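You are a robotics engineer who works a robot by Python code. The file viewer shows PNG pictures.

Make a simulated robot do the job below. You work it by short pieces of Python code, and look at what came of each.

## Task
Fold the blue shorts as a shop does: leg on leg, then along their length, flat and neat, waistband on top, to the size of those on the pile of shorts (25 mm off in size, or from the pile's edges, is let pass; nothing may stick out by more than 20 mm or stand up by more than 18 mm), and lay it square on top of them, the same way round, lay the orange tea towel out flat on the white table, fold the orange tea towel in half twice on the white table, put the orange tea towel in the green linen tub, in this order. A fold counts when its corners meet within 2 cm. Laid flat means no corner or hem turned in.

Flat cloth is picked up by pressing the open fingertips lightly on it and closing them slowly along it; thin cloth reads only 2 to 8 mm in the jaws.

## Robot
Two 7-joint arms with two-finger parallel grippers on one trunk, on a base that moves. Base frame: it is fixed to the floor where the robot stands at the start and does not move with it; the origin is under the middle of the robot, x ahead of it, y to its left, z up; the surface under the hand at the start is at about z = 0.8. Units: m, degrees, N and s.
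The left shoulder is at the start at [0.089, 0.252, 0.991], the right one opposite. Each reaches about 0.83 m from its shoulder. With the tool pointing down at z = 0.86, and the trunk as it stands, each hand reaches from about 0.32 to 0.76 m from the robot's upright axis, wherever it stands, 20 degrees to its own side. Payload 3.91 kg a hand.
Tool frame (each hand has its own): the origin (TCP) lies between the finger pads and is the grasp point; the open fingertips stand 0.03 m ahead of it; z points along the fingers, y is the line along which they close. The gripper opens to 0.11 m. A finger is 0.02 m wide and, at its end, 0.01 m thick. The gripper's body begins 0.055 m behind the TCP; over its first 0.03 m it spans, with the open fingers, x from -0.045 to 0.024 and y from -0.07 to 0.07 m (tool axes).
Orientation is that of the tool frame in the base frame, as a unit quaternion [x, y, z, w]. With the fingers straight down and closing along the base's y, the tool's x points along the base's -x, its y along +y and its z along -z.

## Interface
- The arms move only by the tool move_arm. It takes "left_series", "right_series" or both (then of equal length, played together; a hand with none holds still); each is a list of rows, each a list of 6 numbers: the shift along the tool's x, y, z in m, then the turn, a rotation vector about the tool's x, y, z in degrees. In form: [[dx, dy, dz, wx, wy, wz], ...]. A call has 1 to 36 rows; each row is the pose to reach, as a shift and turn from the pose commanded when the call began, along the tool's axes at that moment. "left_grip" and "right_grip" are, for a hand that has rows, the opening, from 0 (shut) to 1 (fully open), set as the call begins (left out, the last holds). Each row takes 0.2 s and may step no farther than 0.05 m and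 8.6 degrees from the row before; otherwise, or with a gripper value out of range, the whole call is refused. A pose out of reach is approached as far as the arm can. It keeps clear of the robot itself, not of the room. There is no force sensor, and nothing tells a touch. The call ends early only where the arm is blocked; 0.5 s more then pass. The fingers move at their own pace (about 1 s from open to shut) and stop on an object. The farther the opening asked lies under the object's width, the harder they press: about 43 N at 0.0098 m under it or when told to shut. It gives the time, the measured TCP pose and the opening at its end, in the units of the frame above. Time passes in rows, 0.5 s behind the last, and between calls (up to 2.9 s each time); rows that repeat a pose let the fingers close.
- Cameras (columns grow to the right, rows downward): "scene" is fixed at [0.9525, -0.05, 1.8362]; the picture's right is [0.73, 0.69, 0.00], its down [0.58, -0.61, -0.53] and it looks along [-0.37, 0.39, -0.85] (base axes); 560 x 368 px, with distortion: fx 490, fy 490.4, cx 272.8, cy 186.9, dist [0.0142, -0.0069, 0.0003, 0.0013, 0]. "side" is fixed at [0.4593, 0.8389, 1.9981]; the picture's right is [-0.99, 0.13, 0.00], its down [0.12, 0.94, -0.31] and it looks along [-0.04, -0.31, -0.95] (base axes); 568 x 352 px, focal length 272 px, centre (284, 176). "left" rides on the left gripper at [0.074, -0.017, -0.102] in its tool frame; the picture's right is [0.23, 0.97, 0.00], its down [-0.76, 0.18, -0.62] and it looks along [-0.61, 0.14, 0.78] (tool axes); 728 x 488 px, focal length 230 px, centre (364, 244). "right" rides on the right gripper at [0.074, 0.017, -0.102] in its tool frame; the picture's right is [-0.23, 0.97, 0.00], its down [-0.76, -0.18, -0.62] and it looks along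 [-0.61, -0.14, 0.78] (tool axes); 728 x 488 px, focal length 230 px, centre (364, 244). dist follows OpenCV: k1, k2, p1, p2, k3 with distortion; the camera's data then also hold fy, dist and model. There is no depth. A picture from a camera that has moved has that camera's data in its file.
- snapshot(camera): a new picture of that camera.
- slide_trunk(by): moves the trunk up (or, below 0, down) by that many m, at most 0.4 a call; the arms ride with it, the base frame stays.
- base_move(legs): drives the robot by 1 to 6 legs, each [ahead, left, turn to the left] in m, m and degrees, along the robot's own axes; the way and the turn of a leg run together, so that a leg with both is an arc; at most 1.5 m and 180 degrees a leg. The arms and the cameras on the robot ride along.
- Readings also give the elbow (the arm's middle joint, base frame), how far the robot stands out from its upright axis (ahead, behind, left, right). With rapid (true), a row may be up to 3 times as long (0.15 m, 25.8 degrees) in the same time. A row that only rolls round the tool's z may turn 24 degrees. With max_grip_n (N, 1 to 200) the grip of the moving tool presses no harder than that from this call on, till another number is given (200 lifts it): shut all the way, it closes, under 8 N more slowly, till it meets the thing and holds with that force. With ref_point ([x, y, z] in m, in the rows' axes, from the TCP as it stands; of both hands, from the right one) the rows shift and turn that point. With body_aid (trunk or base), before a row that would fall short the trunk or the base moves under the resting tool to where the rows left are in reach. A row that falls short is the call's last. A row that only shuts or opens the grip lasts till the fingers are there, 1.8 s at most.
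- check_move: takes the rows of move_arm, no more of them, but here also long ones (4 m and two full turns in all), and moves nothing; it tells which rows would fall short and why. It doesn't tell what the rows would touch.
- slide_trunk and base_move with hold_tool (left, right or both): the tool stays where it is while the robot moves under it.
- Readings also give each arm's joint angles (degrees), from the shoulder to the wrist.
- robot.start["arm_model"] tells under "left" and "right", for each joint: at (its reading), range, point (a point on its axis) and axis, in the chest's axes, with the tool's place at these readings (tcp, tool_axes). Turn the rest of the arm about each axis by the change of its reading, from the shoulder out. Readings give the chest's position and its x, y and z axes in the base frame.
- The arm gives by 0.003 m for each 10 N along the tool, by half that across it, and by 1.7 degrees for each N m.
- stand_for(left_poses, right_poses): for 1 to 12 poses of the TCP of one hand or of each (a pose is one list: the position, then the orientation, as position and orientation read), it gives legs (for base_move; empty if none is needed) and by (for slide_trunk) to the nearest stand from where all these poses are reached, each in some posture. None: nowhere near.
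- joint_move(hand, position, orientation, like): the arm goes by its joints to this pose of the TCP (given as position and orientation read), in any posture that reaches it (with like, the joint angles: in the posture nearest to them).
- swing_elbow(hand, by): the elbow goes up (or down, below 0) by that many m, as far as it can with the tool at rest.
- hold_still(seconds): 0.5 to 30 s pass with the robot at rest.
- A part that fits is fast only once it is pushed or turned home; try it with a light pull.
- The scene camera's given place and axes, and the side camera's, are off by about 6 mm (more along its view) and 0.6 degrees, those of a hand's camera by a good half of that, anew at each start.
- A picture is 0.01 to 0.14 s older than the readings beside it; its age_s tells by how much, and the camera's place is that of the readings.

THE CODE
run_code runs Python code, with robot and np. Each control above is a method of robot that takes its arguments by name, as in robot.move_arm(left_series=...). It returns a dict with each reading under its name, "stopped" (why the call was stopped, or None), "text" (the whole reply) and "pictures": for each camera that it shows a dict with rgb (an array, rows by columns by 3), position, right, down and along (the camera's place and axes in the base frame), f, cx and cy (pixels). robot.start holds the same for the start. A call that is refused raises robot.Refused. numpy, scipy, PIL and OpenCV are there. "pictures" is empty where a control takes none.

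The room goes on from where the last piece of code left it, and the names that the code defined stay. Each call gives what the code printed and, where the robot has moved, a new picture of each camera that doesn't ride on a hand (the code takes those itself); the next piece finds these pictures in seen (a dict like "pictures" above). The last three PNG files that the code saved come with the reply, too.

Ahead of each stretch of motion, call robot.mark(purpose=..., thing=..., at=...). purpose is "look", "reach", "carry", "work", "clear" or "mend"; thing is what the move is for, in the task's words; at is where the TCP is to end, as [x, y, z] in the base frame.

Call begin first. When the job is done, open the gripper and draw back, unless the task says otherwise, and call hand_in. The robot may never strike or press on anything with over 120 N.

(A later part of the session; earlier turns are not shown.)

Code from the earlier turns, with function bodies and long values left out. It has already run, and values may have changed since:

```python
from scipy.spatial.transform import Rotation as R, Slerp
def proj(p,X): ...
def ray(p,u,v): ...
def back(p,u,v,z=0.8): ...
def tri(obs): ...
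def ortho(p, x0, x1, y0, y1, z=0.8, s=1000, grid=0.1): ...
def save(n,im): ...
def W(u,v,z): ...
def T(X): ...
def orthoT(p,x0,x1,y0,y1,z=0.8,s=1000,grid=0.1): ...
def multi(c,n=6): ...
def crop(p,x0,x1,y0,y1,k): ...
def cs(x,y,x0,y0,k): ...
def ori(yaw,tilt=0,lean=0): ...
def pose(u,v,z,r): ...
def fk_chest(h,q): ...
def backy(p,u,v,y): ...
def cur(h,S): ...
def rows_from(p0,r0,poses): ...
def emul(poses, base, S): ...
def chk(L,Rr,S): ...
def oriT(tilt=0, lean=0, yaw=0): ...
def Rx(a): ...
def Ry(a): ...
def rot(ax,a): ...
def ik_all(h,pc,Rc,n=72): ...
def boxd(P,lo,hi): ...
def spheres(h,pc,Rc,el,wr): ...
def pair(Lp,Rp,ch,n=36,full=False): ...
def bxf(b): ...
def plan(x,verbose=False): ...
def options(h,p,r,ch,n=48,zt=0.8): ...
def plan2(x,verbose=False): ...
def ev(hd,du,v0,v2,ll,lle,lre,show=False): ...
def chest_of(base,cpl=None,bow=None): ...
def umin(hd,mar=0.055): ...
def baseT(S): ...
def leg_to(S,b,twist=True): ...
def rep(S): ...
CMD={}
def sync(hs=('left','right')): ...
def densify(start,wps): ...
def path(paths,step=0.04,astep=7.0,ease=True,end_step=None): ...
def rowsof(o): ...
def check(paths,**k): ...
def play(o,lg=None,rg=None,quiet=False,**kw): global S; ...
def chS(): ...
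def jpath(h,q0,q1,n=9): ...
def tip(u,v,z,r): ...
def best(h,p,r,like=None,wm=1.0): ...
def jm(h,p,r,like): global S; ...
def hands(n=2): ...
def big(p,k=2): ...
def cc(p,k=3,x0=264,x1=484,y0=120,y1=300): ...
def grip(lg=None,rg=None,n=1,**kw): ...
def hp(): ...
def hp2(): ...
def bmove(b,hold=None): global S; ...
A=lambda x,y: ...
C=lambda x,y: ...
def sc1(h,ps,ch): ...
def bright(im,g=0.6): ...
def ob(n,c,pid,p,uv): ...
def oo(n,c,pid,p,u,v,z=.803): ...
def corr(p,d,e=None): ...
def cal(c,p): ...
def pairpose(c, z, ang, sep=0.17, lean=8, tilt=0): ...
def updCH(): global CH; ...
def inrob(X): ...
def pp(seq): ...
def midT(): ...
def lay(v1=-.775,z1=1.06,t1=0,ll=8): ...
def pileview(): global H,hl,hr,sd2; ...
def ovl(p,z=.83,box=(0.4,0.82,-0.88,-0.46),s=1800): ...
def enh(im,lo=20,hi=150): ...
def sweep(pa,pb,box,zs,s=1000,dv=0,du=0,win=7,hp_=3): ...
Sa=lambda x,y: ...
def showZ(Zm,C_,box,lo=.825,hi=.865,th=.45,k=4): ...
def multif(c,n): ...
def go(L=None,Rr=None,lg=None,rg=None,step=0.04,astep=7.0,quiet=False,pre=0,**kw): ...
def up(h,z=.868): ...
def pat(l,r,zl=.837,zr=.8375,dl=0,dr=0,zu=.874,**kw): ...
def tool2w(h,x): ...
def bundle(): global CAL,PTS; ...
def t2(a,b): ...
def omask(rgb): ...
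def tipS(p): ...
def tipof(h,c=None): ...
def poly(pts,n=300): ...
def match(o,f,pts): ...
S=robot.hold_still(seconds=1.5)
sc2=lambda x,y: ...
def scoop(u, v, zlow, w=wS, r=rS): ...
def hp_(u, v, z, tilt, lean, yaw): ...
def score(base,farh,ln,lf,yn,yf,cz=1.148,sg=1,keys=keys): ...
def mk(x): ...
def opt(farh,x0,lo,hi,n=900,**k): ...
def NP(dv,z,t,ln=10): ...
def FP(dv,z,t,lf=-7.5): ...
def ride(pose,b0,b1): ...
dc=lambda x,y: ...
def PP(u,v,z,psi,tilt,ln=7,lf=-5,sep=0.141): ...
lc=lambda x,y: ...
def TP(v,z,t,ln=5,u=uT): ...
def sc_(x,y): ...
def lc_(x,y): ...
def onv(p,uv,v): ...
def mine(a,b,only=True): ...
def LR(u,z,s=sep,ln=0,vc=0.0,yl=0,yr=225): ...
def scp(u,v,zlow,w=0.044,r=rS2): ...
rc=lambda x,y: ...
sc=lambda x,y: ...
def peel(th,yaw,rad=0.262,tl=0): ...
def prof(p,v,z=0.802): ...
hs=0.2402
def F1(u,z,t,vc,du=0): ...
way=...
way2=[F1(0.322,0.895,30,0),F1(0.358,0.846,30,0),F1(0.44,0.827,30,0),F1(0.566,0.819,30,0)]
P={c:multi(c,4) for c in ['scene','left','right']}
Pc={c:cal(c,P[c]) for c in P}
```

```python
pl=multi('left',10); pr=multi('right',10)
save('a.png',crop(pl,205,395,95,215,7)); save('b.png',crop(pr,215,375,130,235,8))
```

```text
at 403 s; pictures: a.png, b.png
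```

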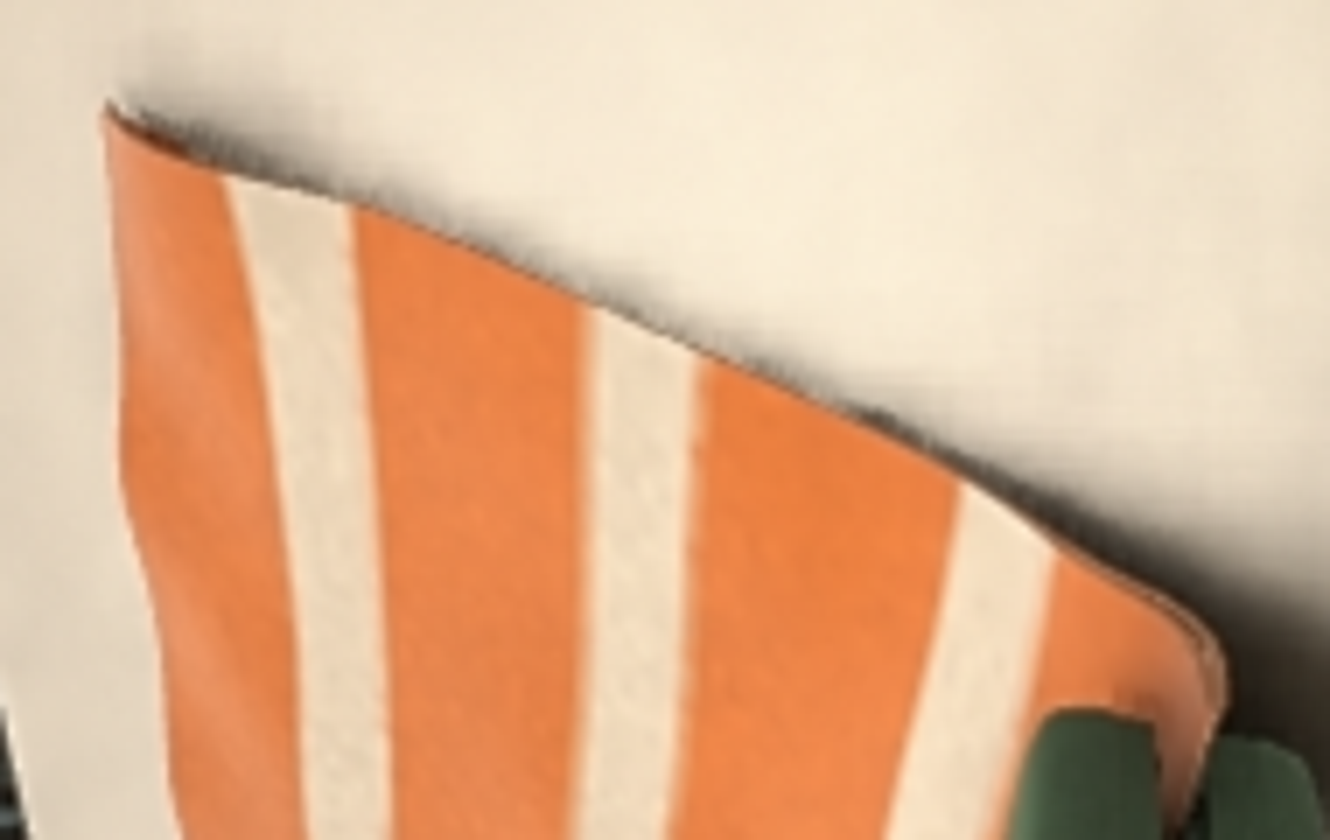

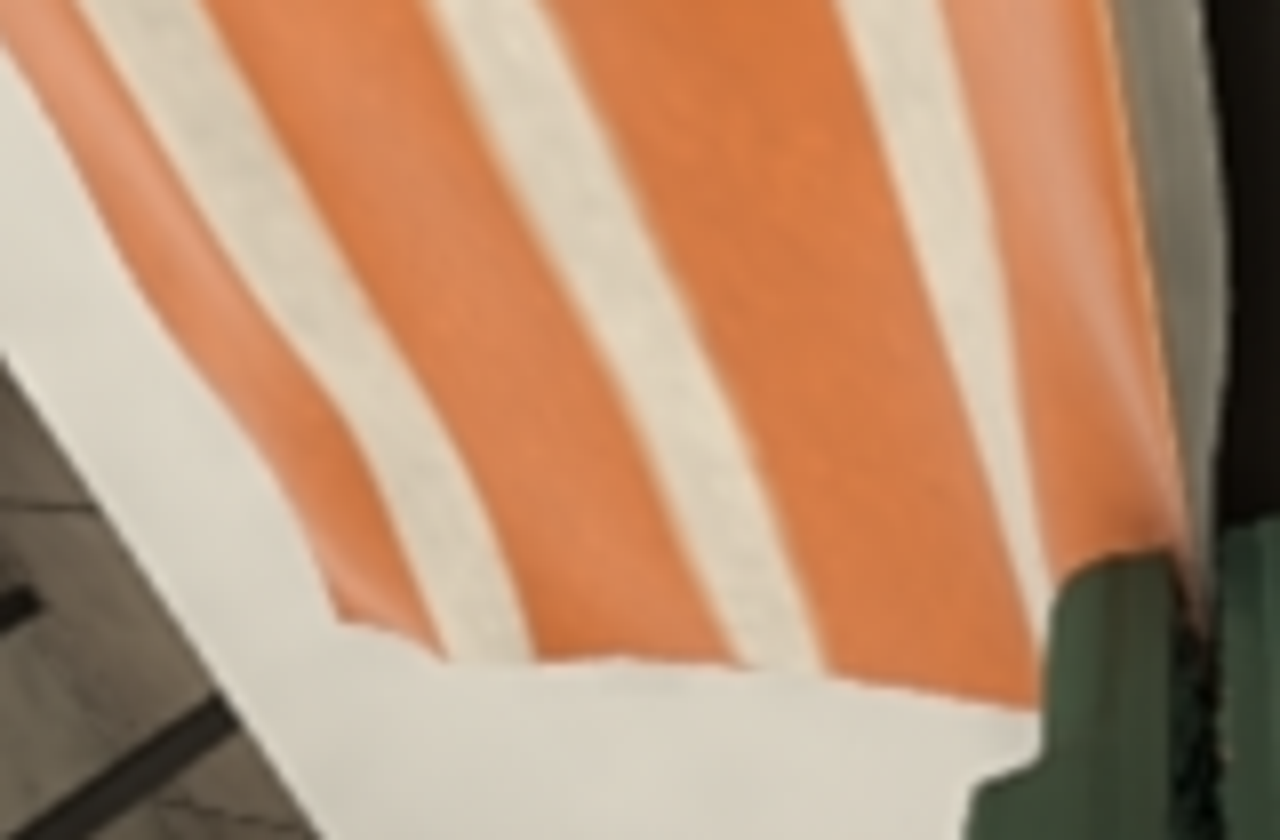

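```python
robot.mark(purpose='clear',thing='orange tea towel',at=list(F1(0.60,0.875,0,0)[1][0]))
seq=[F1(0.569,0.8175,27,0),F1(0.572,0.817,22,0),F1(0.581,0.816,15,0),F1(0.594,0.815,8,0),F1(0.606,0.82,3,0),F1(0.611,0.84,0,0)]
play({'left':[a for a,b in seq],'right':[b for a,b in seq]},lg=0.22,rg=0.22,quiet=True)
go([tip(0.595,0.225,0.875,oriT(0,0,-78))],[tip(0.603,-0.225,0.875,oriT(0,0,258))],step=0.03)
P={c:multi(c,4) for c in ['scene','left','right']}; P['side']=multi('side',8)
Pc={c:cal(c,P[c]) for c in P}
save('a.png',np.vstack([P['left']['rgb'],P['right']['rgb']])); save('b.png',np.vstack([orthoT(Pc[c],0.34,0.64,-0.32,0.32,z=0.803,s=2000,grid=0.05) for c in ('scene','side')]))
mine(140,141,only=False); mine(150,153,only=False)
```

```text
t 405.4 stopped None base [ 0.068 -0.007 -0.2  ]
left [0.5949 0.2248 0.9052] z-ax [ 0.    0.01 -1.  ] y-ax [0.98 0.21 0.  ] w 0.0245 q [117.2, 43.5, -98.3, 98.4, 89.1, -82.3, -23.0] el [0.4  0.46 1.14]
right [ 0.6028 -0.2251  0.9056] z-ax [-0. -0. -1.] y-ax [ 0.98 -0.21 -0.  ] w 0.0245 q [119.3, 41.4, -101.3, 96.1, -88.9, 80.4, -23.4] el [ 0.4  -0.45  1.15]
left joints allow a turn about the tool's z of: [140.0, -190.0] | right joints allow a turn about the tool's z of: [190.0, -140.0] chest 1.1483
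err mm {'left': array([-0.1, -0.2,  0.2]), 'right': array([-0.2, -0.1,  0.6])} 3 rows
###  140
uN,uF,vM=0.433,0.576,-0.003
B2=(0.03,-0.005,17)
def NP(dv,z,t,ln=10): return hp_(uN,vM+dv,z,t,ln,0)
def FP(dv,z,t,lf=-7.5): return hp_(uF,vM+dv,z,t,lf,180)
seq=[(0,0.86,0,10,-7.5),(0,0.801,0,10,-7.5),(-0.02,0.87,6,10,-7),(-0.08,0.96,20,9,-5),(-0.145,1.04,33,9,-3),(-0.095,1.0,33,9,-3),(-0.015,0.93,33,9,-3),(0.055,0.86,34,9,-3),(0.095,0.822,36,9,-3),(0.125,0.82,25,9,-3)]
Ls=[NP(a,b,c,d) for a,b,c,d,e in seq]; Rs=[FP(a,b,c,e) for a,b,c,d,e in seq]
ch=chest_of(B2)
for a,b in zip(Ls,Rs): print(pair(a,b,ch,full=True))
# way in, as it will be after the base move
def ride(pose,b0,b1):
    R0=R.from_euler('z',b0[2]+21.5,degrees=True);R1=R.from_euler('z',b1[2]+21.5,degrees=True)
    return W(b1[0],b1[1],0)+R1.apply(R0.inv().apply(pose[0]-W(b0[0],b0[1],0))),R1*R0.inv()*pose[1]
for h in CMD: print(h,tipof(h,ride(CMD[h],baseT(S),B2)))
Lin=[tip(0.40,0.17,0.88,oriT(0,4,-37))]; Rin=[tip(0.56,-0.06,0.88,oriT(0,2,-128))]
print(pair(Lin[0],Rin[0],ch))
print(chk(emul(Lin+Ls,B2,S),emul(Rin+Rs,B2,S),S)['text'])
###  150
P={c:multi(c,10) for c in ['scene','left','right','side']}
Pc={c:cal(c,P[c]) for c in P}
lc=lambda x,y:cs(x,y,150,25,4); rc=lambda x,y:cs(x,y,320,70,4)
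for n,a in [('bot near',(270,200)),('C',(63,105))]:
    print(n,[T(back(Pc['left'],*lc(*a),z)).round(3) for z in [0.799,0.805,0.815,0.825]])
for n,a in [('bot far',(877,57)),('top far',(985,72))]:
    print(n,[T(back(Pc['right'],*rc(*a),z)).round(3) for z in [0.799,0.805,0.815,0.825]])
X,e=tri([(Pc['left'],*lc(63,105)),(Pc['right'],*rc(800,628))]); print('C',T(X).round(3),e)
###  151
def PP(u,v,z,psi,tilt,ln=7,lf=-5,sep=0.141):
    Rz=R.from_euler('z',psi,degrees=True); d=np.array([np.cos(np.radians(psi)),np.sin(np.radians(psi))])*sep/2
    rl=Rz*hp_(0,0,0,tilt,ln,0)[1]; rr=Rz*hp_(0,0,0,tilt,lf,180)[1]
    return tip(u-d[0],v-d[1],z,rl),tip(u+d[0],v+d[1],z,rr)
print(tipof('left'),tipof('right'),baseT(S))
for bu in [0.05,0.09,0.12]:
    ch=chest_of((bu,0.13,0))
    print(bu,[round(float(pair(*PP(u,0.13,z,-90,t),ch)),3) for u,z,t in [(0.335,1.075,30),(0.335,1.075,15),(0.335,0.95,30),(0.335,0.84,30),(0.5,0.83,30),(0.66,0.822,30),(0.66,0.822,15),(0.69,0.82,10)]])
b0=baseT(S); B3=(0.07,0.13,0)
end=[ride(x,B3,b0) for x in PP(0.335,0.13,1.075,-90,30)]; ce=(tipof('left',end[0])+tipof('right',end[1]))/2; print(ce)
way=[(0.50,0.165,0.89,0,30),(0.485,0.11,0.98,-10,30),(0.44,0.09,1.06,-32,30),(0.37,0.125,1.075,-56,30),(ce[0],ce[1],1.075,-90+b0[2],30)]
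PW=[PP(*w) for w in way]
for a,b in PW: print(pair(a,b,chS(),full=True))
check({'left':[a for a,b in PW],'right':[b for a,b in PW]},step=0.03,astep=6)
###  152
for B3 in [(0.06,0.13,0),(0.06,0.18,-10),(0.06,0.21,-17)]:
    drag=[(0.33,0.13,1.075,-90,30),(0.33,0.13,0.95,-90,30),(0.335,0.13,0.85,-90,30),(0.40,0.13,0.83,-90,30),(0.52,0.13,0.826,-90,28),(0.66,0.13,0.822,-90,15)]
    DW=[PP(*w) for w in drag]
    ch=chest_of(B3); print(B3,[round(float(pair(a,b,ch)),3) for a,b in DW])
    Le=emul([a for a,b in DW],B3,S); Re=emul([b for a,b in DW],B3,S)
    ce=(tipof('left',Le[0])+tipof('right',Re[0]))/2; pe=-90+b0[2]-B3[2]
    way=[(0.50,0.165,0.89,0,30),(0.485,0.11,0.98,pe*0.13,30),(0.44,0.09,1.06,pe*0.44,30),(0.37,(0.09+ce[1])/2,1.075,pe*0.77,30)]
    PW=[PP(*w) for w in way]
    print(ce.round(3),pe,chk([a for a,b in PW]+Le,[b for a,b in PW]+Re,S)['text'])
at 405 s; pictures: scene, side, a.png, b.png
```

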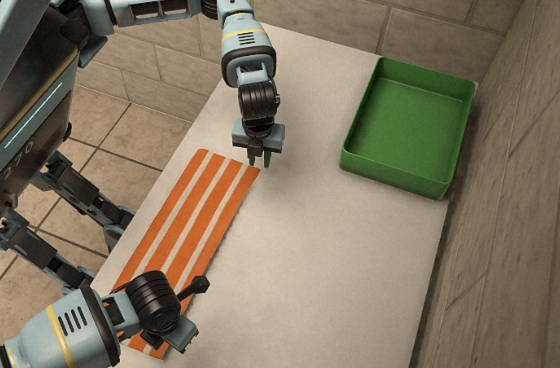

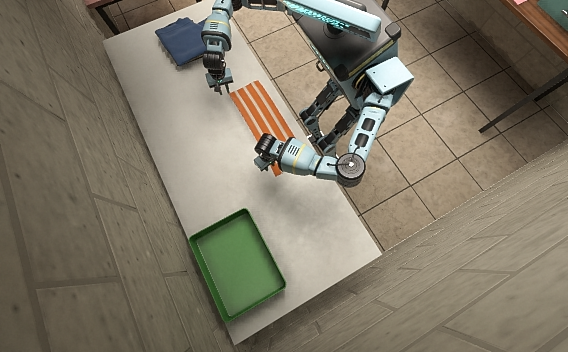

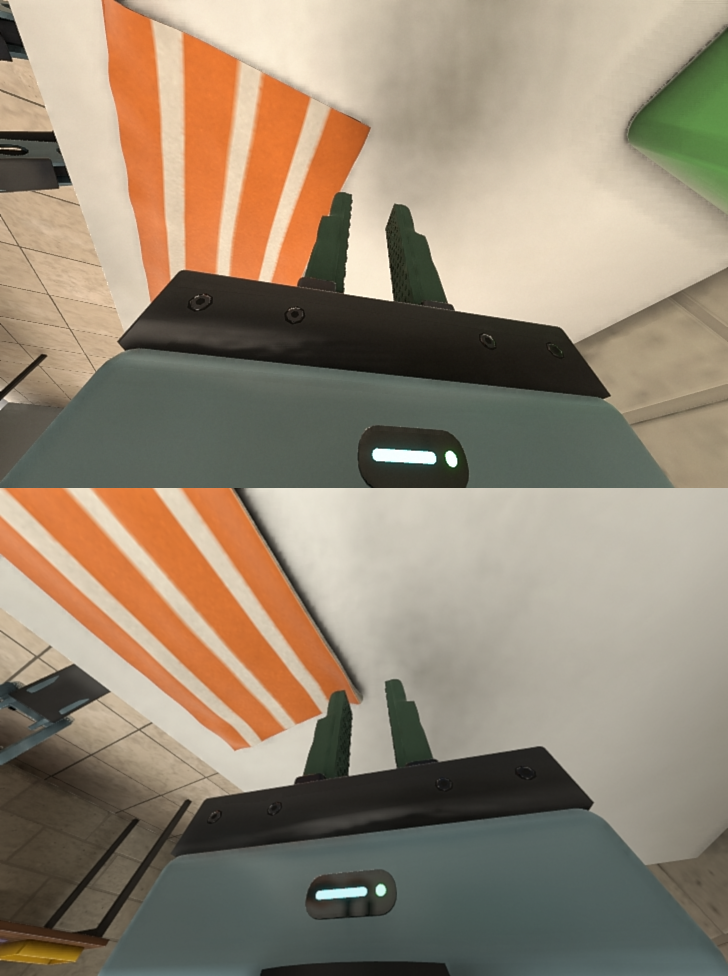

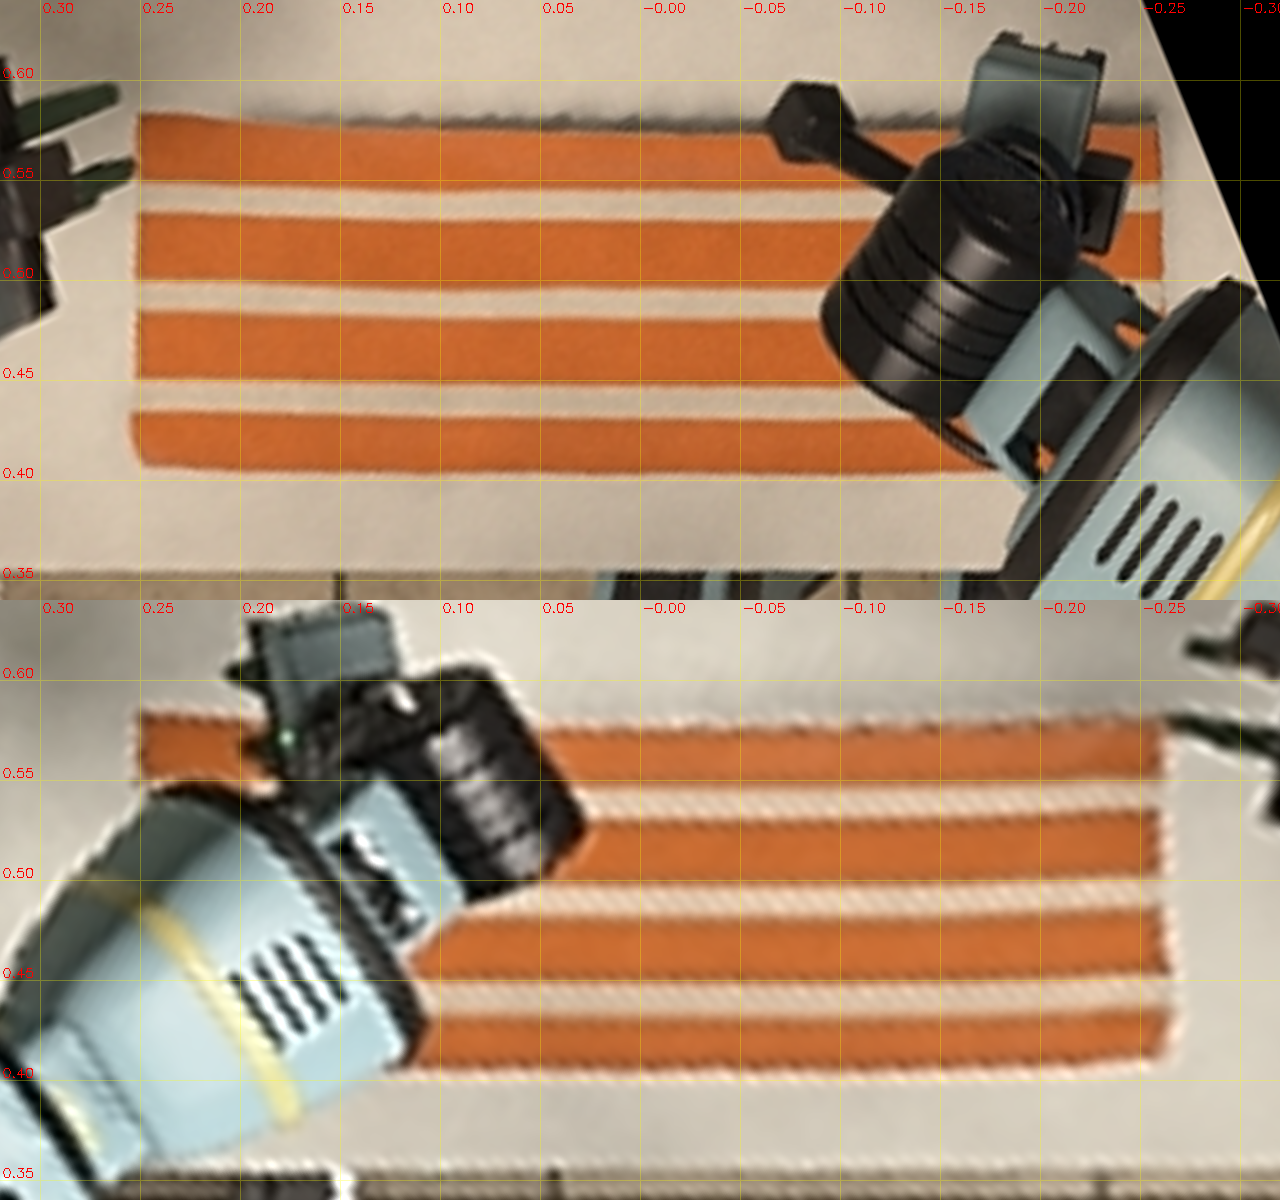

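```python
uN,uF,vM=0.4235,0.560,-0.004
B2=(0.018,-0.006,17)
ch=chest_of(B2)
Lin=[tip(0.42,0.17,0.885,oriT(0,4,-30))]; Rin=[tip(0.565,-0.04,0.88,oriT(0,-3,225))]
print([tipof(h,ride(CMD[h],baseT(S),B2)).round(3) for h in CMD])
print(pair(Lin[0],Rin[0],ch),pair(NP(0,0.845,0),FP(0,0.845,0),ch),pair(NP(0,0.801,0),FP(0,0.801,0),ch))
print(chk(emul(Lin+[NP(0,0.845,0),NP(0,0.801,0)],B2,S),emul(Rin+[FP(0,0.845,0),FP(0,0.801,0)],B2,S),S)['text'])
robot.mark(purpose='reach',thing='orange tea towel',at=list(FP(0,0.801,0)[0]))
bmove(B2)
go(Lin+[NP(0.002,0.845,0)],Rin+[FP(0,0.845,0)],lg=0.47,rg=0.47,step=0.04,astep=8)
P={c:multi(c,4) for c in ['scene','left','right']}
Pc={c:cal(c,P[c]) for c in P}
save('a.png',np.vstack([P['left']['rgb'],P['right']['rgb']])); save('b.png',np.vstack([orthoT(Pc[c],0.37,0.62,-0.32,0.32,z=0.803,s=2000,grid=0.05) for c in ('left','right')]))
```

```text
[array([0.453, 0.372, 0.875]), array([ 0.593, -0.056,  0.875])]
0.10756165762523229 0.06461618036622525 0.06530261976437657
every row is in reach
t 407.1 stopped None base [ 0.022 -0.006 17.4  ]
left [0.4521 0.3718 0.9052] z-ax [ 0. -0. -1.] y-ax [0.87 0.49 0.  ] w 0.0245 q [117.0, 43.7, -98.2, 98.4, 89.2, -82.1, -23.2] el [0.19 0.53 1.14]
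right [ 0.5938 -0.0555  0.906 ] z-ax [ 0. -0. -1.] y-ax [1.   0.09 0.  ] w 0.0245 q [119.4, 41.4, -101.3, 96.1, -88.9, 80.4, -23.6] el [ 0.47 -0.33  1.15]
 chest 1.1483
t 410.4 stopped None base [ 0.021 -0.006 17.4  ]
left [ 0.418  -0.0025  0.8738] z-ax [ 0.18  0.   -0.98] y-ax [-0.  1.  0.] w 0.0515 q [110.5, -4.8, -98.2, 97.7, 72.8, -82.9, 87.5] el [0.33 0.3  1.1 ]
right [ 0.5638 -0.0041  0.8747] z-ax [-0.13  0.   -0.99] y-ax [ 0. -1. -0.] w 0.0515 q [114.5, 33.3, -100.2, 90.8, -84.4, 80.6, 73.7] el [ 0.48 -0.29  1.12]
left joints allow a turn about the tool's z of: [260.0, -100.0] | right joints allow a turn about the tool's z of: [100.0, -240.0] chest 1.1486
err mm {'left': array([-0.3, -0.5, -0.7]), 'right': array([-0.1, -0.1, -0. ])} 14 rows
at 410 s; pictures: scene, side, a.png, b.png
```

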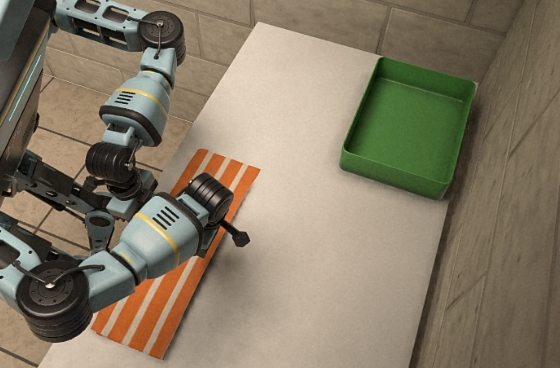

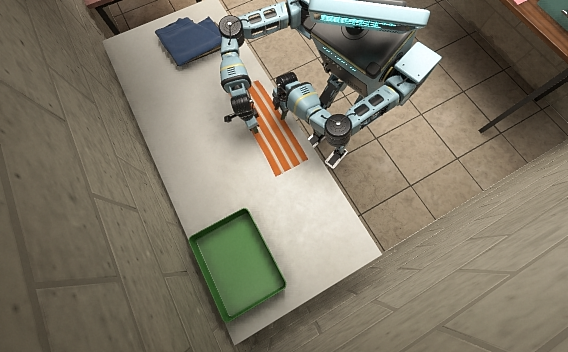

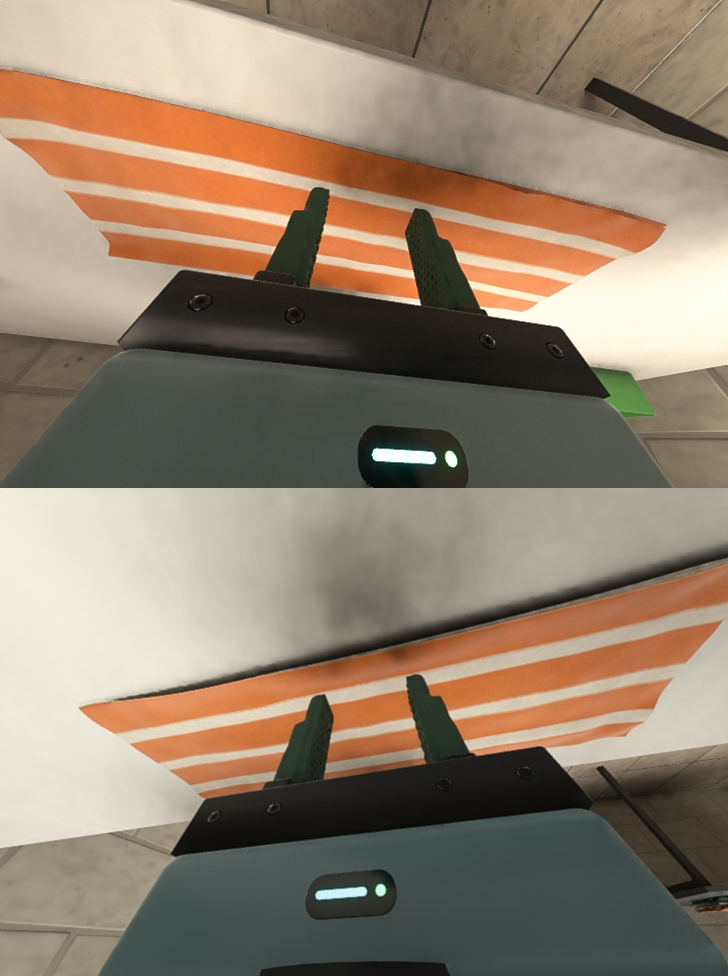

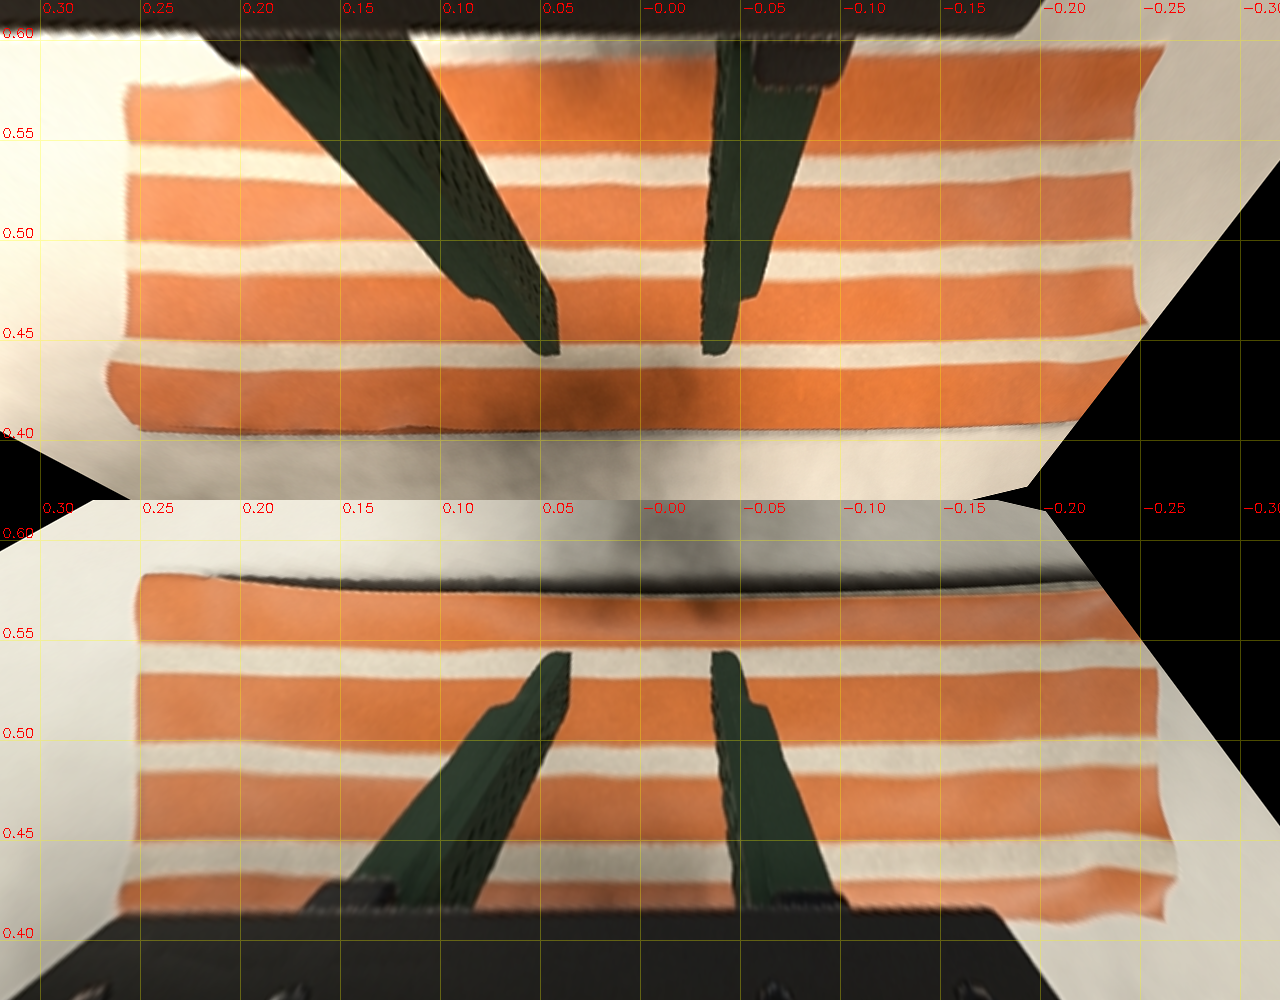

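```python
uN,uF=0.4245,0.558
go([NP(0.0035,0.815,0),NP(0.0035,0.8012,0)],[FP(0,0.815,0),FP(0,0.8012,0)],step=0.018)
P0={c:multi(c,1) for c in ['left','right']}
grip(0.2,0.2,3,max_grip_n=25)
P1={c:multi(c,1) for c in ['left','right']}
grip(0.0,0.0,1,max_grip_n=25); rep(S)
P2={c:multi(c,2) for c in ['left','right','scene','side']}
save('a.png',np.vstack([np.hstack([crop(p[c],290,450,130,270,3) for p in (P0,P1,P2)]) for c in ('left','right')]))
save('b.png',np.vstack([orthoT(cal(c,P2[c]),0.34,0.64,-0.32,0.32,z=0.803,s=2000,grid=0.05) for c in ('scene','side')]))
```

```text
t 411.5 stopped None base [ 0.021 -0.006 17.4  ]
left [ 0.4186 -0.0013  0.8329] z-ax [ 0.18  0.   -0.98] y-ax [-0.  1.  0.] w 0.0515 q [107.4, -5.3, -102.7, 95.3, 69.4, -78.8, 87.4] el [0.33 0.3  1.08]
right [ 0.5626 -0.0034  0.8344] z-ax [-0.13  0.01 -0.99] y-ax [-0.   -1.   -0.01] w 0.0515 q [111.3, 32.1, -102.9, 88.6, -86.7, 76.1, 73.0] el [ 0.48 -0.28  1.11]
left joints allow a turn about the tool's z of: [260.0, -120.0] | right joints allow a turn about the tool's z of: [100.0, -240.0] chest 1.1493
err mm {'left': array([-0.7, -0.8,  2.2]), 'right': array([0.7, 0.6, 3.5])} 4 rows
t 415.1 stopped None base [ 0.021 -0.006 17.4  ]
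left [ 0.4183 -0.0014  0.833 ] z-ax [ 0.17 -0.   -0.98] y-ax [ 0.  1. -0.] w 0.0049 q [107.3, -5.1, -102.5, 95.4, 69.4, -78.7, 87.0] el [0.33 0.3  1.08]
right [ 0.5624 -0.0034  0.8343] z-ax [-0.13  0.   -0.99] y-ax [-0. -1. -0.] w 0.0042 q [111.4, 31.9, -102.8, 88.4, -86.5, 76.5, 73.0] el [ 0.48 -0.28  1.11]
left joints allow a turn about the tool's z of: [260.0, -120.0] | right joints allow a turn about the tool's z of: [100.0, -240.0] chest 1.1491
at 415 s; pictures: scene, side, a.png, b.png
```

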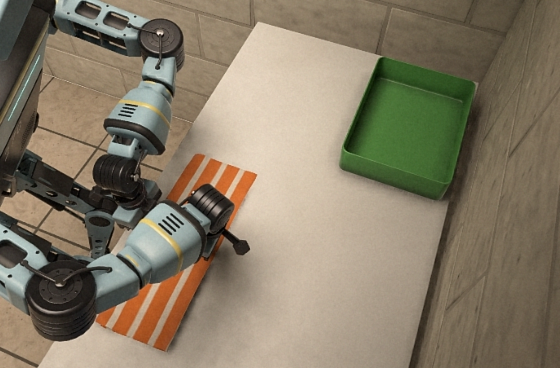

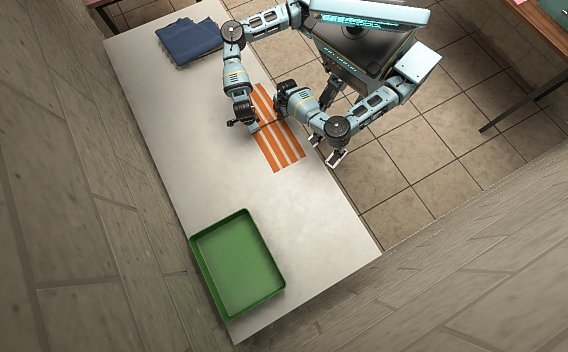

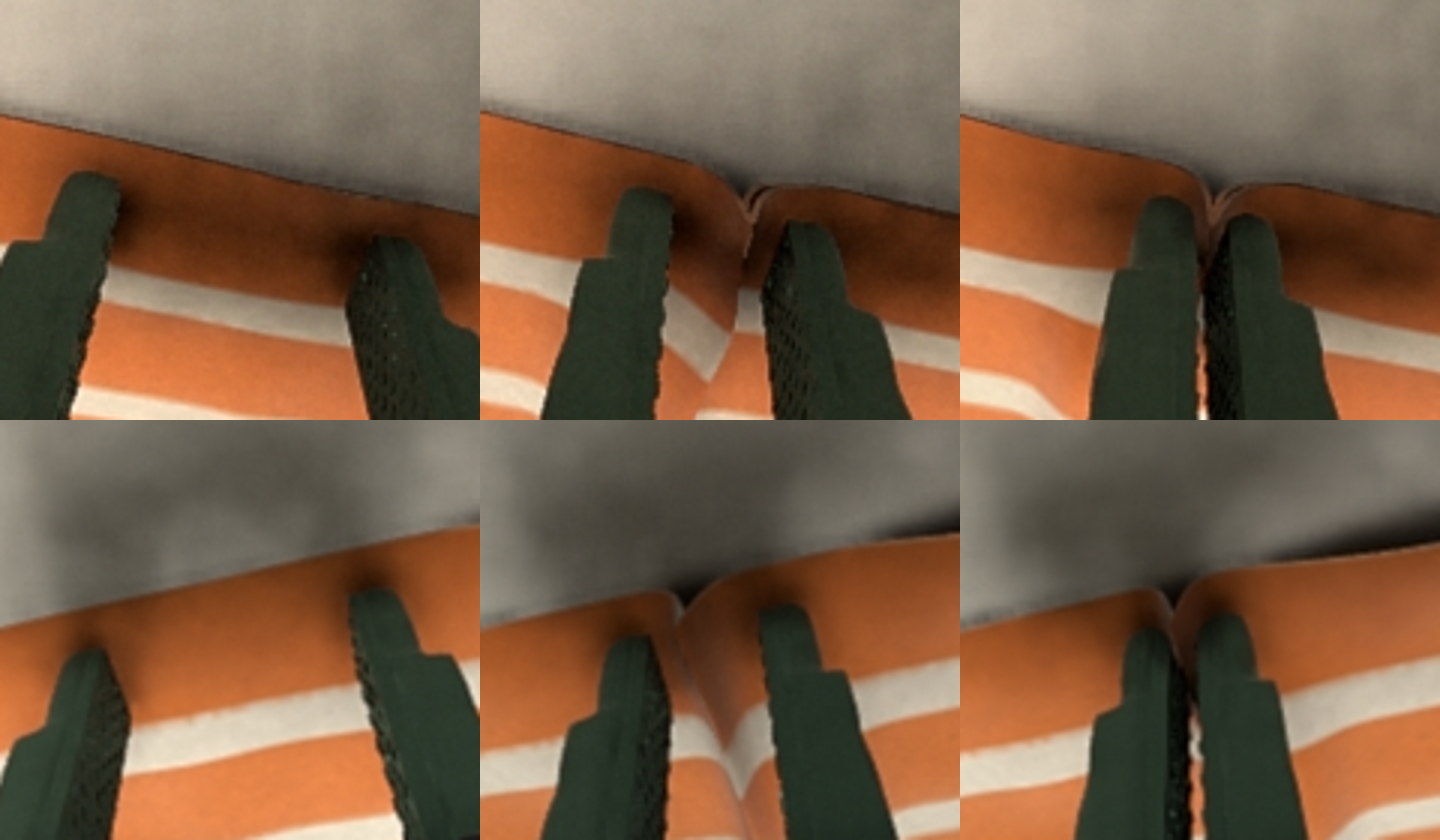

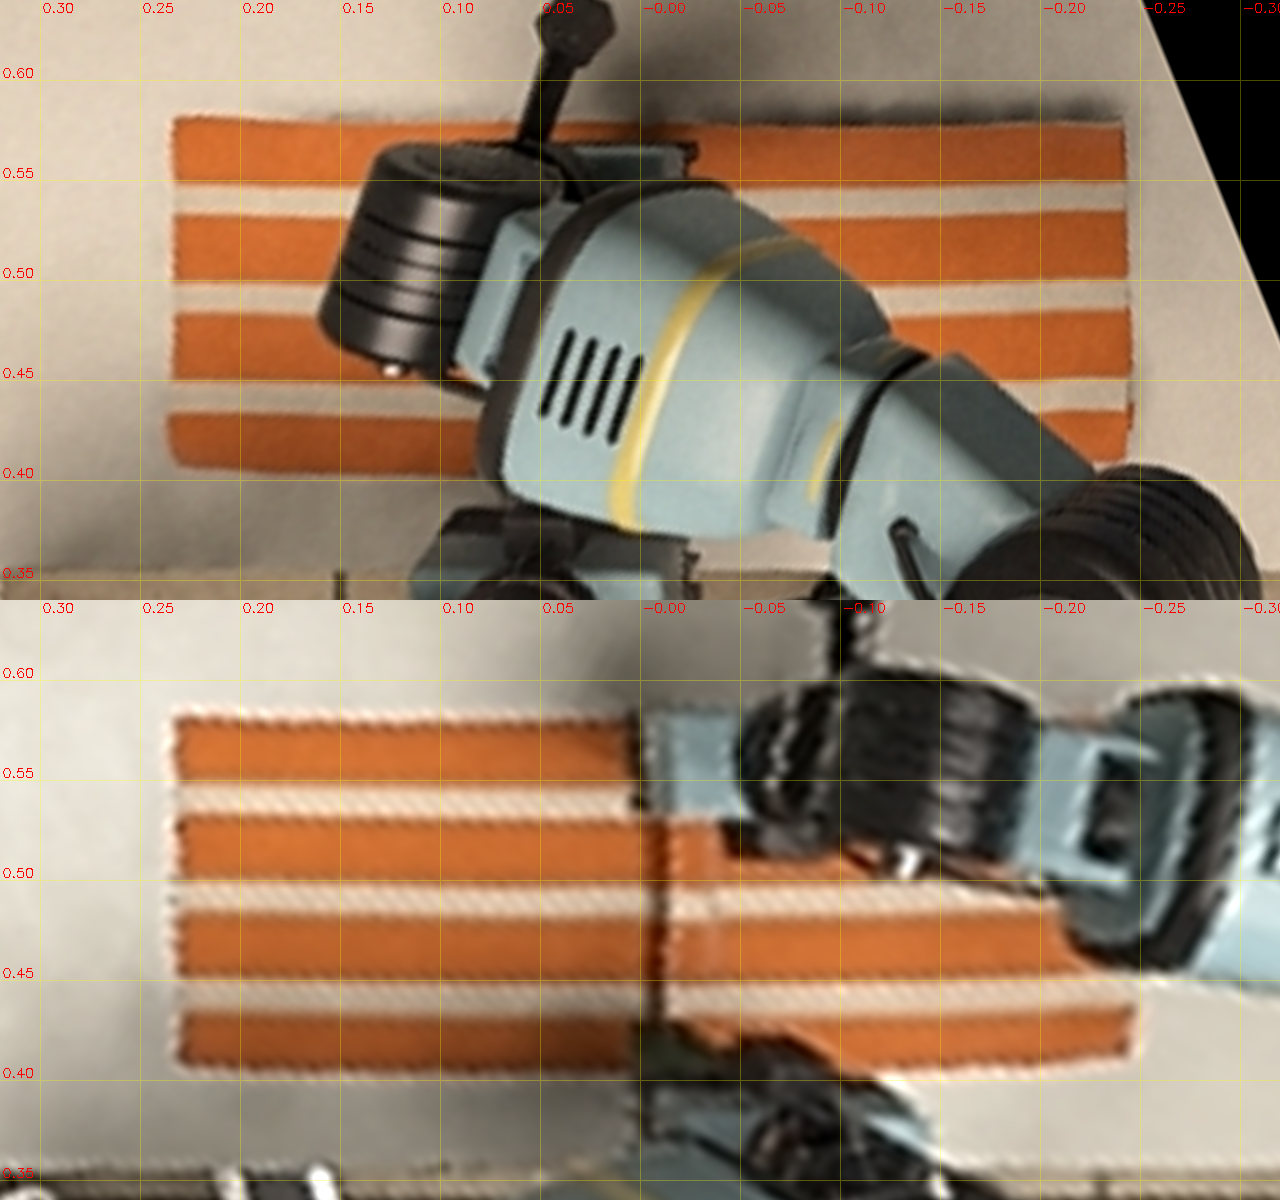

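```python
def oriC(az,p,sg):
    a,b=np.radians([az,p]); z=np.array([np.cos(b)*np.cos(a),np.cos(b)*np.sin(a),-np.sin(b)]); y=sg*np.array([np.sin(b)*np.cos(a),np.sin(b)*np.sin(a),np.cos(b)]); x=np.cross(y,z)
    return R.from_euler('z',21.5,degrees=True)*R.from_matrix(np.c_[x,y,z])
vp=0.0; res=[]
for bu in (-0.25,-0.15,-0.05,0.05):
  for dv in (-0.3,-0.15,0.0,0.15):
    for hd in (-20,0):
      ch=chest_of((bu,vp+dv,hd))
      for az in (-45,-25,0):
        for p in (15,28):
            r=oriC(az,p,1)
            try:
                s1=sc1('left',tip(0.35,vp,0.803,r),ch); s2=sc1('left',tip(0.35-0.07*np.cos(np.radians(az)),vp-0.07*np.sin(np.radians(az)),0.81,r),ch)
                res.append((min(s1[0],s2[0]),bu,dv,hd,az,p,s1[1].tolist()))
            except Exception as e: pass
res.sort(key=lambda x:-x[0])
for x in res[:14]: print(x)
for bu in (-0.05,0.05):
    print(bu); 
    for x in [x for x in res if x[1]==bu][:6]: print('  ',x)
```

```text
(np.float64(0.183), -0.25, -0.3, 0, -45, 15, [41.0, 48.0, -25.0, 84.0, -56.0, 33.0, 9.0])
(np.float64(0.164), -0.25, -0.3, 0, -45, 28, [41.0, 42.0, -14.0, 89.0, -92.0, 47.0, 38.0])
(np.float64(0.156), -0.25, -0.3, -20, -45, 15, [5.0, 33.0, 30.0, 96.0, -73.0, 49.0, 15.0])
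(np.float64(0.135), -0.25, -0.3, -20, -45, 28, [15.0, 24.0, 39.0, 102.0, -102.0, 69.0, 33.0])
(np.float64(0.135), -0.25, -0.15, 0, -45, 15, [71.0, 50.0, -77.0, 95.0, -102.0, -5.0, 72.0])
(np.float64(0.13), -0.15, -0.3, 0, -45, 15, [17.0, 28.0, 12.0, 103.0, -85.0, 53.0, 21.0])
(np.float64(0.129), -0.25, 0.0, 0, -45, 15, [81.0, 32.0, -91.0, 92.0, -36.0, -20.0, 10.0])
(np.float64(0.12), -0.25, -0.3, 0, -25, 15, [29.0, 37.0, -11.0, 98.0, 68.0, -20.0, -123.0])
(np.float64(0.119), -0.25, -0.15, 0, -45, 28, [46.0, 32.0, -28.0, 99.0, 60.0, -41.0, -115.0])
(np.float64(0.117), -0.25, 0.0, 0, -45, 28, [74.0, 30.0, -73.0, 95.0, 24.0, -29.0, -56.0])
(np.float64(0.115), -0.15, -0.3, -20, -45, 15, [-6.0, 18.0, 42.0, 110.0, -76.0, 57.0, 14.0])
(np.float64(0.113), -0.25, 0.15, -20, -25, 15, [76.0, 25.0, -89.0, 97.0, -27.0, -68.0, 6.0])
(np.float64(0.111), -0.15, 0.15, 0, -45, 15, [74.0, 14.0, -92.0, 96.0, -27.0, -41.0, -8.0])
(np.float64(0.11), -0.25, 0.0, 0, -25, 15, [85.0, 25.0, -100.0, 96.0, -28.0, -52.0, 11.0])
-0.05
   (np.float64(0.093), -0.05, -0.3, 0, -45, 15, [28.0, 84.0, -56.0, 116.0, -129.0, -28.0, 91.0])
   (np.float64(0.086), -0.05, -0.3, -20, -45, 15, [-22.0, 10.0, 45.0, 118.0, -67.0, 58.0, 4.0])
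   (np.float64(0.075), -0.05, 0.15, 0, -45, 15, [66.0, 15.0, -96.0, 109.0, -34.0, -54.0, -11.0])
   (np.float64(0.07), -0.05, -0.3, 0, -45, 28, [10.0, 7.0, 33.0, 123.0, 72.0, -84.0, -151.0])
   (np.float64(0.061), -0.05, 0.15, 0, -45, 28, [63.0, 12.0, -86.0, 113.0, -12.0, -61.0, -33.0])
   (np.float64(0.059), -0.05, -0.3, -20, -45, 28, [-13.0, 4.0, 54.0, 126.0, -90.0, 72.0, 23.0])
0.05
   (np.float64(0.075), 0.05, -0.3, -20, -45, 15, [26.0, 95.0, -104.0, 121.0, -112.0, -77.0, 59.0])
   (np.float64(0.066), 0.05, -0.3, 0, -45, 15, [-13.0, 7.0, 36.0, 124.0, -80.0, 72.0, 9.0])
   (np.float64(0.052), 0.05, -0.3, -20, -25, 15, [-50.0, 2.0, 30.0, 129.0, 148.0, -32.0, 145.0])
   (np.float64(0.045), 0.05, -0.3, -20, -45, 28, [155.0, 75.0, 121.0, 130.0, -99.0, -76.0, 54.0])
   (np.float64(0.039), 0.05, -0.3, 0, -45, 28, [-7.0, 3.0, 40.0, 132.0, 82.0, -82.0, -158.0])
   (np.float64(0.039), 0.05, -0.3, 0, -25, 15, [-36.0, 32.0, 15.0, 132.0, 136.0, -13.0, 159.0])
at 415 s; pictures: none, as the robot has not moved
```

```python
res=[]
for bu in (-0.28,-0.22,-0.15):
  for dv in (-0.3,-0.15,0.0,0.1,0.2):
    for hd in (-20,-10,0):
      ch=chest_of((bu,vp+dv,hd))
      for az in (-18,-10):
        for p in (20,):
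            r=oriC(az,p,1)
            try:
                s1=sc1('left',tip(0.35,vp,0.803,r),ch); s2=sc1('left',tip(0.35-0.06*np.cos(np.radians(az)),vp-0.06*np.sin(np.radians(az)),0.81,r),ch)
                res.append((float(min(s1[0],s2[0])),bu,dv,hd,az,p,s1[1].tolist()))
            except Exception as e: pass
res.sort(key=lambda x:-x[0])
for bu in (-0.28,-0.22,-0.15):
    print(bu)
    for x in [x for x in res if x[1]==bu][:8]: print('  ',x)
pd=cal('side',multi('side',4))
save('a.png',orthoT(pd,-1.2,0.6,-1.0,1.0,z=0.0,s=550,grid=0.2))
print({k:S[k] for k in S if 'stand' in k or 'out' in k}); print(S['text'][-900:])
```

```text
-0.28
   (0.134, -0.28, 0.1, -10, -18, 20, [82.0, 17.0, -91.0, 89.0, -16.0, -65.0, 3.0])
   (0.133, -0.28, 0.0, 0, -10, 20, [81.0, 17.0, -91.0, 90.0, -17.0, -64.0, 2.0])
   (0.129, -0.28, 0.0, 0, -18, 20, [83.0, 21.0, -92.0, 92.0, -17.0, -55.0, 1.0])
   (0.121, -0.28, 0.1, -20, -10, 20, [64.0, 22.0, -68.0, 96.0, -26.0, -75.0, -7.0])
   (0.119, -0.28, 0.1, -10, -10, 20, [81.0, 13.0, -90.0, 86.0, -16.0, -73.0, 4.0])
   (0.119, -0.28, 0.2, -20, -18, 20, [82.0, 13.0, -89.0, 82.0, -15.0, -71.0, 5.0])
   (0.118, -0.28, -0.3, 0, -18, 20, [34.0, 31.0, -10.0, 98.0, 42.0, -29.0, -100.0])
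   (0.111, -0.28, 0.1, -20, -18, 20, [64.0, 27.0, -68.0, 99.0, -24.0, -66.0, -9.0])
-0.22
   (0.113, -0.22, 0.1, -10, -18, 20, [78.0, 18.0, -92.0, 99.0, -20.0, -74.0, 2.0])
   (0.107, -0.22, 0.2, -20, -18, 20, [75.0, 12.0, -86.0, 91.0, -21.0, -79.0, 1.0])
   (0.106, -0.22, 0.0, 0, -10, 20, [78.0, 19.0, -93.0, 101.0, -20.0, -73.0, 2.0])
   (0.104, -0.22, 0.1, -10, -10, 20, [70.0, 13.0, -82.0, 95.0, -25.0, -80.0, -4.0])
   (0.103, -0.22, 0.1, -20, -10, 20, [55.0, 20.0, -65.0, 104.0, -34.0, -80.0, -12.0])
   (0.101, -0.22, 0.1, 0, -18, 20, [76.0, 7.0, -89.0, 90.0, -21.0, -66.0, -4.0])
   (0.098, -0.22, 0.0, 0, -18, 20, [63.0, 22.0, -74.0, 103.0, -24.0, -58.0, -16.0])
   (0.089, -0.22, 0.1, -20, -18, 20, [50.0, 23.0, -60.0, 107.0, -32.0, -70.0, -18.0])
-0.15
   (0.105, -0.15, 0.1, 0, -18, 20, [71.0, 8.0, -92.0, 100.0, -25.0, -76.0, -5.0])
   (0.09, -0.15, 0.1, -10, -18, 20, [61.0, 17.0, -81.0, 108.0, -32.0, -78.0, -11.0])
   (0.085, -0.15, 0.1, 0, -10, 20, [69.0, 4.0, -91.0, 96.0, -27.0, -83.0, -4.0])
   (0.084, -0.15, 0.2, -20, -18, 20, [62.0, 9.0, -79.0, 98.0, -32.0, -85.0, -8.0])
   (0.083, -0.15, 0.1, -10, -10, 20, [56.0, 11.0, -77.0, 104.0, -37.0, -84.0, -12.0])
   (0.078, -0.15, 0.0, 0, -10, 20, [52.0, 19.0, -73.0, 111.0, -35.0, -72.0, -18.0])
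   (0.078, -0.15, 0.2, -10, -18, 20, [70.0, 1.0, -89.0, 90.0, -26.0, -81.0, -3.0])
   (0.077, -0.15, 0.1, -20, -10, 20, [44.0, 16.0, -64.0, 111.0, -44.0, -84.0, -17.0])
{"left joints allow a turn about the tool's z of": [260.0, -120.0], "right joints allow a turn about the tool's z of": [100.0, -240.0], 'stands out': [0.62, 0.29, 0.31, 0.48]}
time: 415.1
left_position: [0.3897, 0.152, 0.833]
left_orientation: [-0.185, 0.979, 0.016, 0.086]
left_grip_width: 0.0049
left_joint angles: [107.3, -5.1, -102.5, 95.4, 69.4, -78.7, 87.0]
left_elbow: [0.1991, 0.3969, 1.0809]
right_position: [0.5245, 0.203, 0.8343]
right_orientation: [0.98, 0.186, -0.065, 0.012]
right_grip_width: 0.0042
right_joint angles: [111.4, 31.9, -102.8, 88.4, -86.5, 76.5, 73.0]
right_elbow: [0.552, -0.085, 1.1067]
left joints allow a turn about the tool's z of: [260.0, -120.0]
right joints allow a turn about the tool's z of: [100.0, -240.0]
trunk travel left (down, up): [-0.403, 0.112]
robot x, y, heading: [0.0223, 0.0019, 38.9]
stands out: [0.62, 0.29, 0.31, 0.48]
chest position: [0.0535, 0.0321, 1.1491]
chest axes: [[0.6979, 0.5611, -0.445], [-0.6266, 0.7793, 0.0], [0.3468, 0.2789, 0.8955]]
at 415 s; pictures: a.png
```

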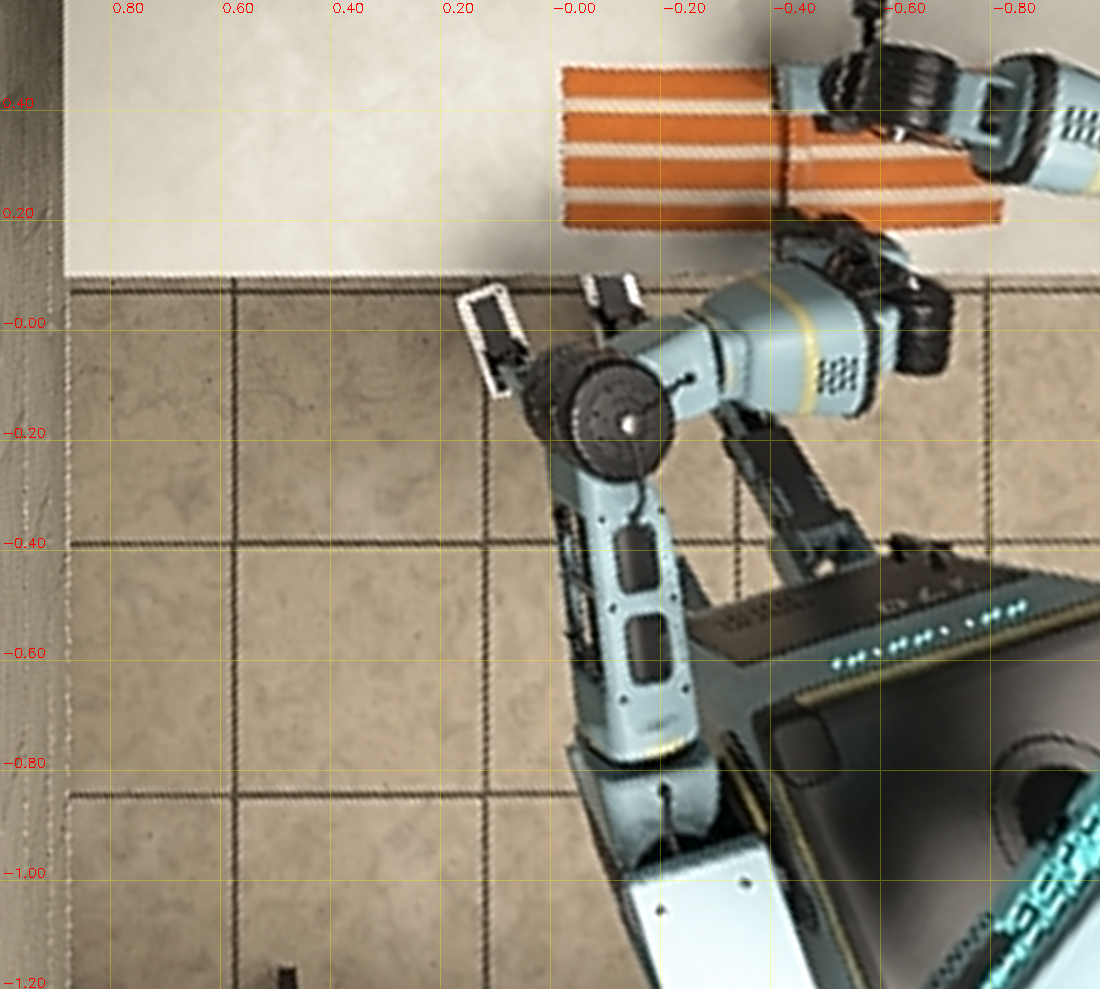

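```python
vp=0.05; B3=(0.06,vp,0); b0=baseT(S); sp2=0.134
def P2_(u,v,z,psi,t): return PP(u,v,z,psi,t,8,-6,sp2)
top=P2_(0.33,vp,1.065,-90,28); Le=emul([top[0]],B3,S); Re=emul([top[1]],B3,S)
ce=(tipof('left',Le[0])+tipof('right',Re[0]))/2; pe=-90+b0[2]; print(ce,pe)
way=[(0.491,-0.003,0.85,-1.5,1),(0.487,-0.003,0.96,-5,5),(0.455,0.01,1.055,pe*0.38,14),(0.375,(0.01+ce[1])/2+0.005,1.068,pe*0.75,24)]
PW=[P2_(*w) for w in way]
drag=[P2_(*w) for w in [(0.32,vp,1.0,-90,30),(0.322,vp,0.89,-90,30),(0.355,vp,0.84,-90,30),(0.43,vp,0.826,-90,30),(0.55,vp,0.823,-90,29),(0.635,vp,0.82,-90,25)]]
print([round(float(pair(a,b,chS())),3) for a,b in PW+[(Le[0],Re[0])]],[round(float(pair(a,b,chest_of(B3))),3) for a,b in drag])
print(chk([a for a,b in PW]+Le+emul([a for a,b in drag],B3,S),[b for a,b in PW]+Re+emul([b for a,b in drag],B3,S),S)['text'])
```

```text
[0.27908955 0.07433583 1.065     ] -72.6
[0.06, 0.06, 0.059, 0.06, 0.046] [0.06, 0.06, 0.06, 0.06, 0.06, 0.018]
every row is in reach
at 415 s; pictures: scene, side
```

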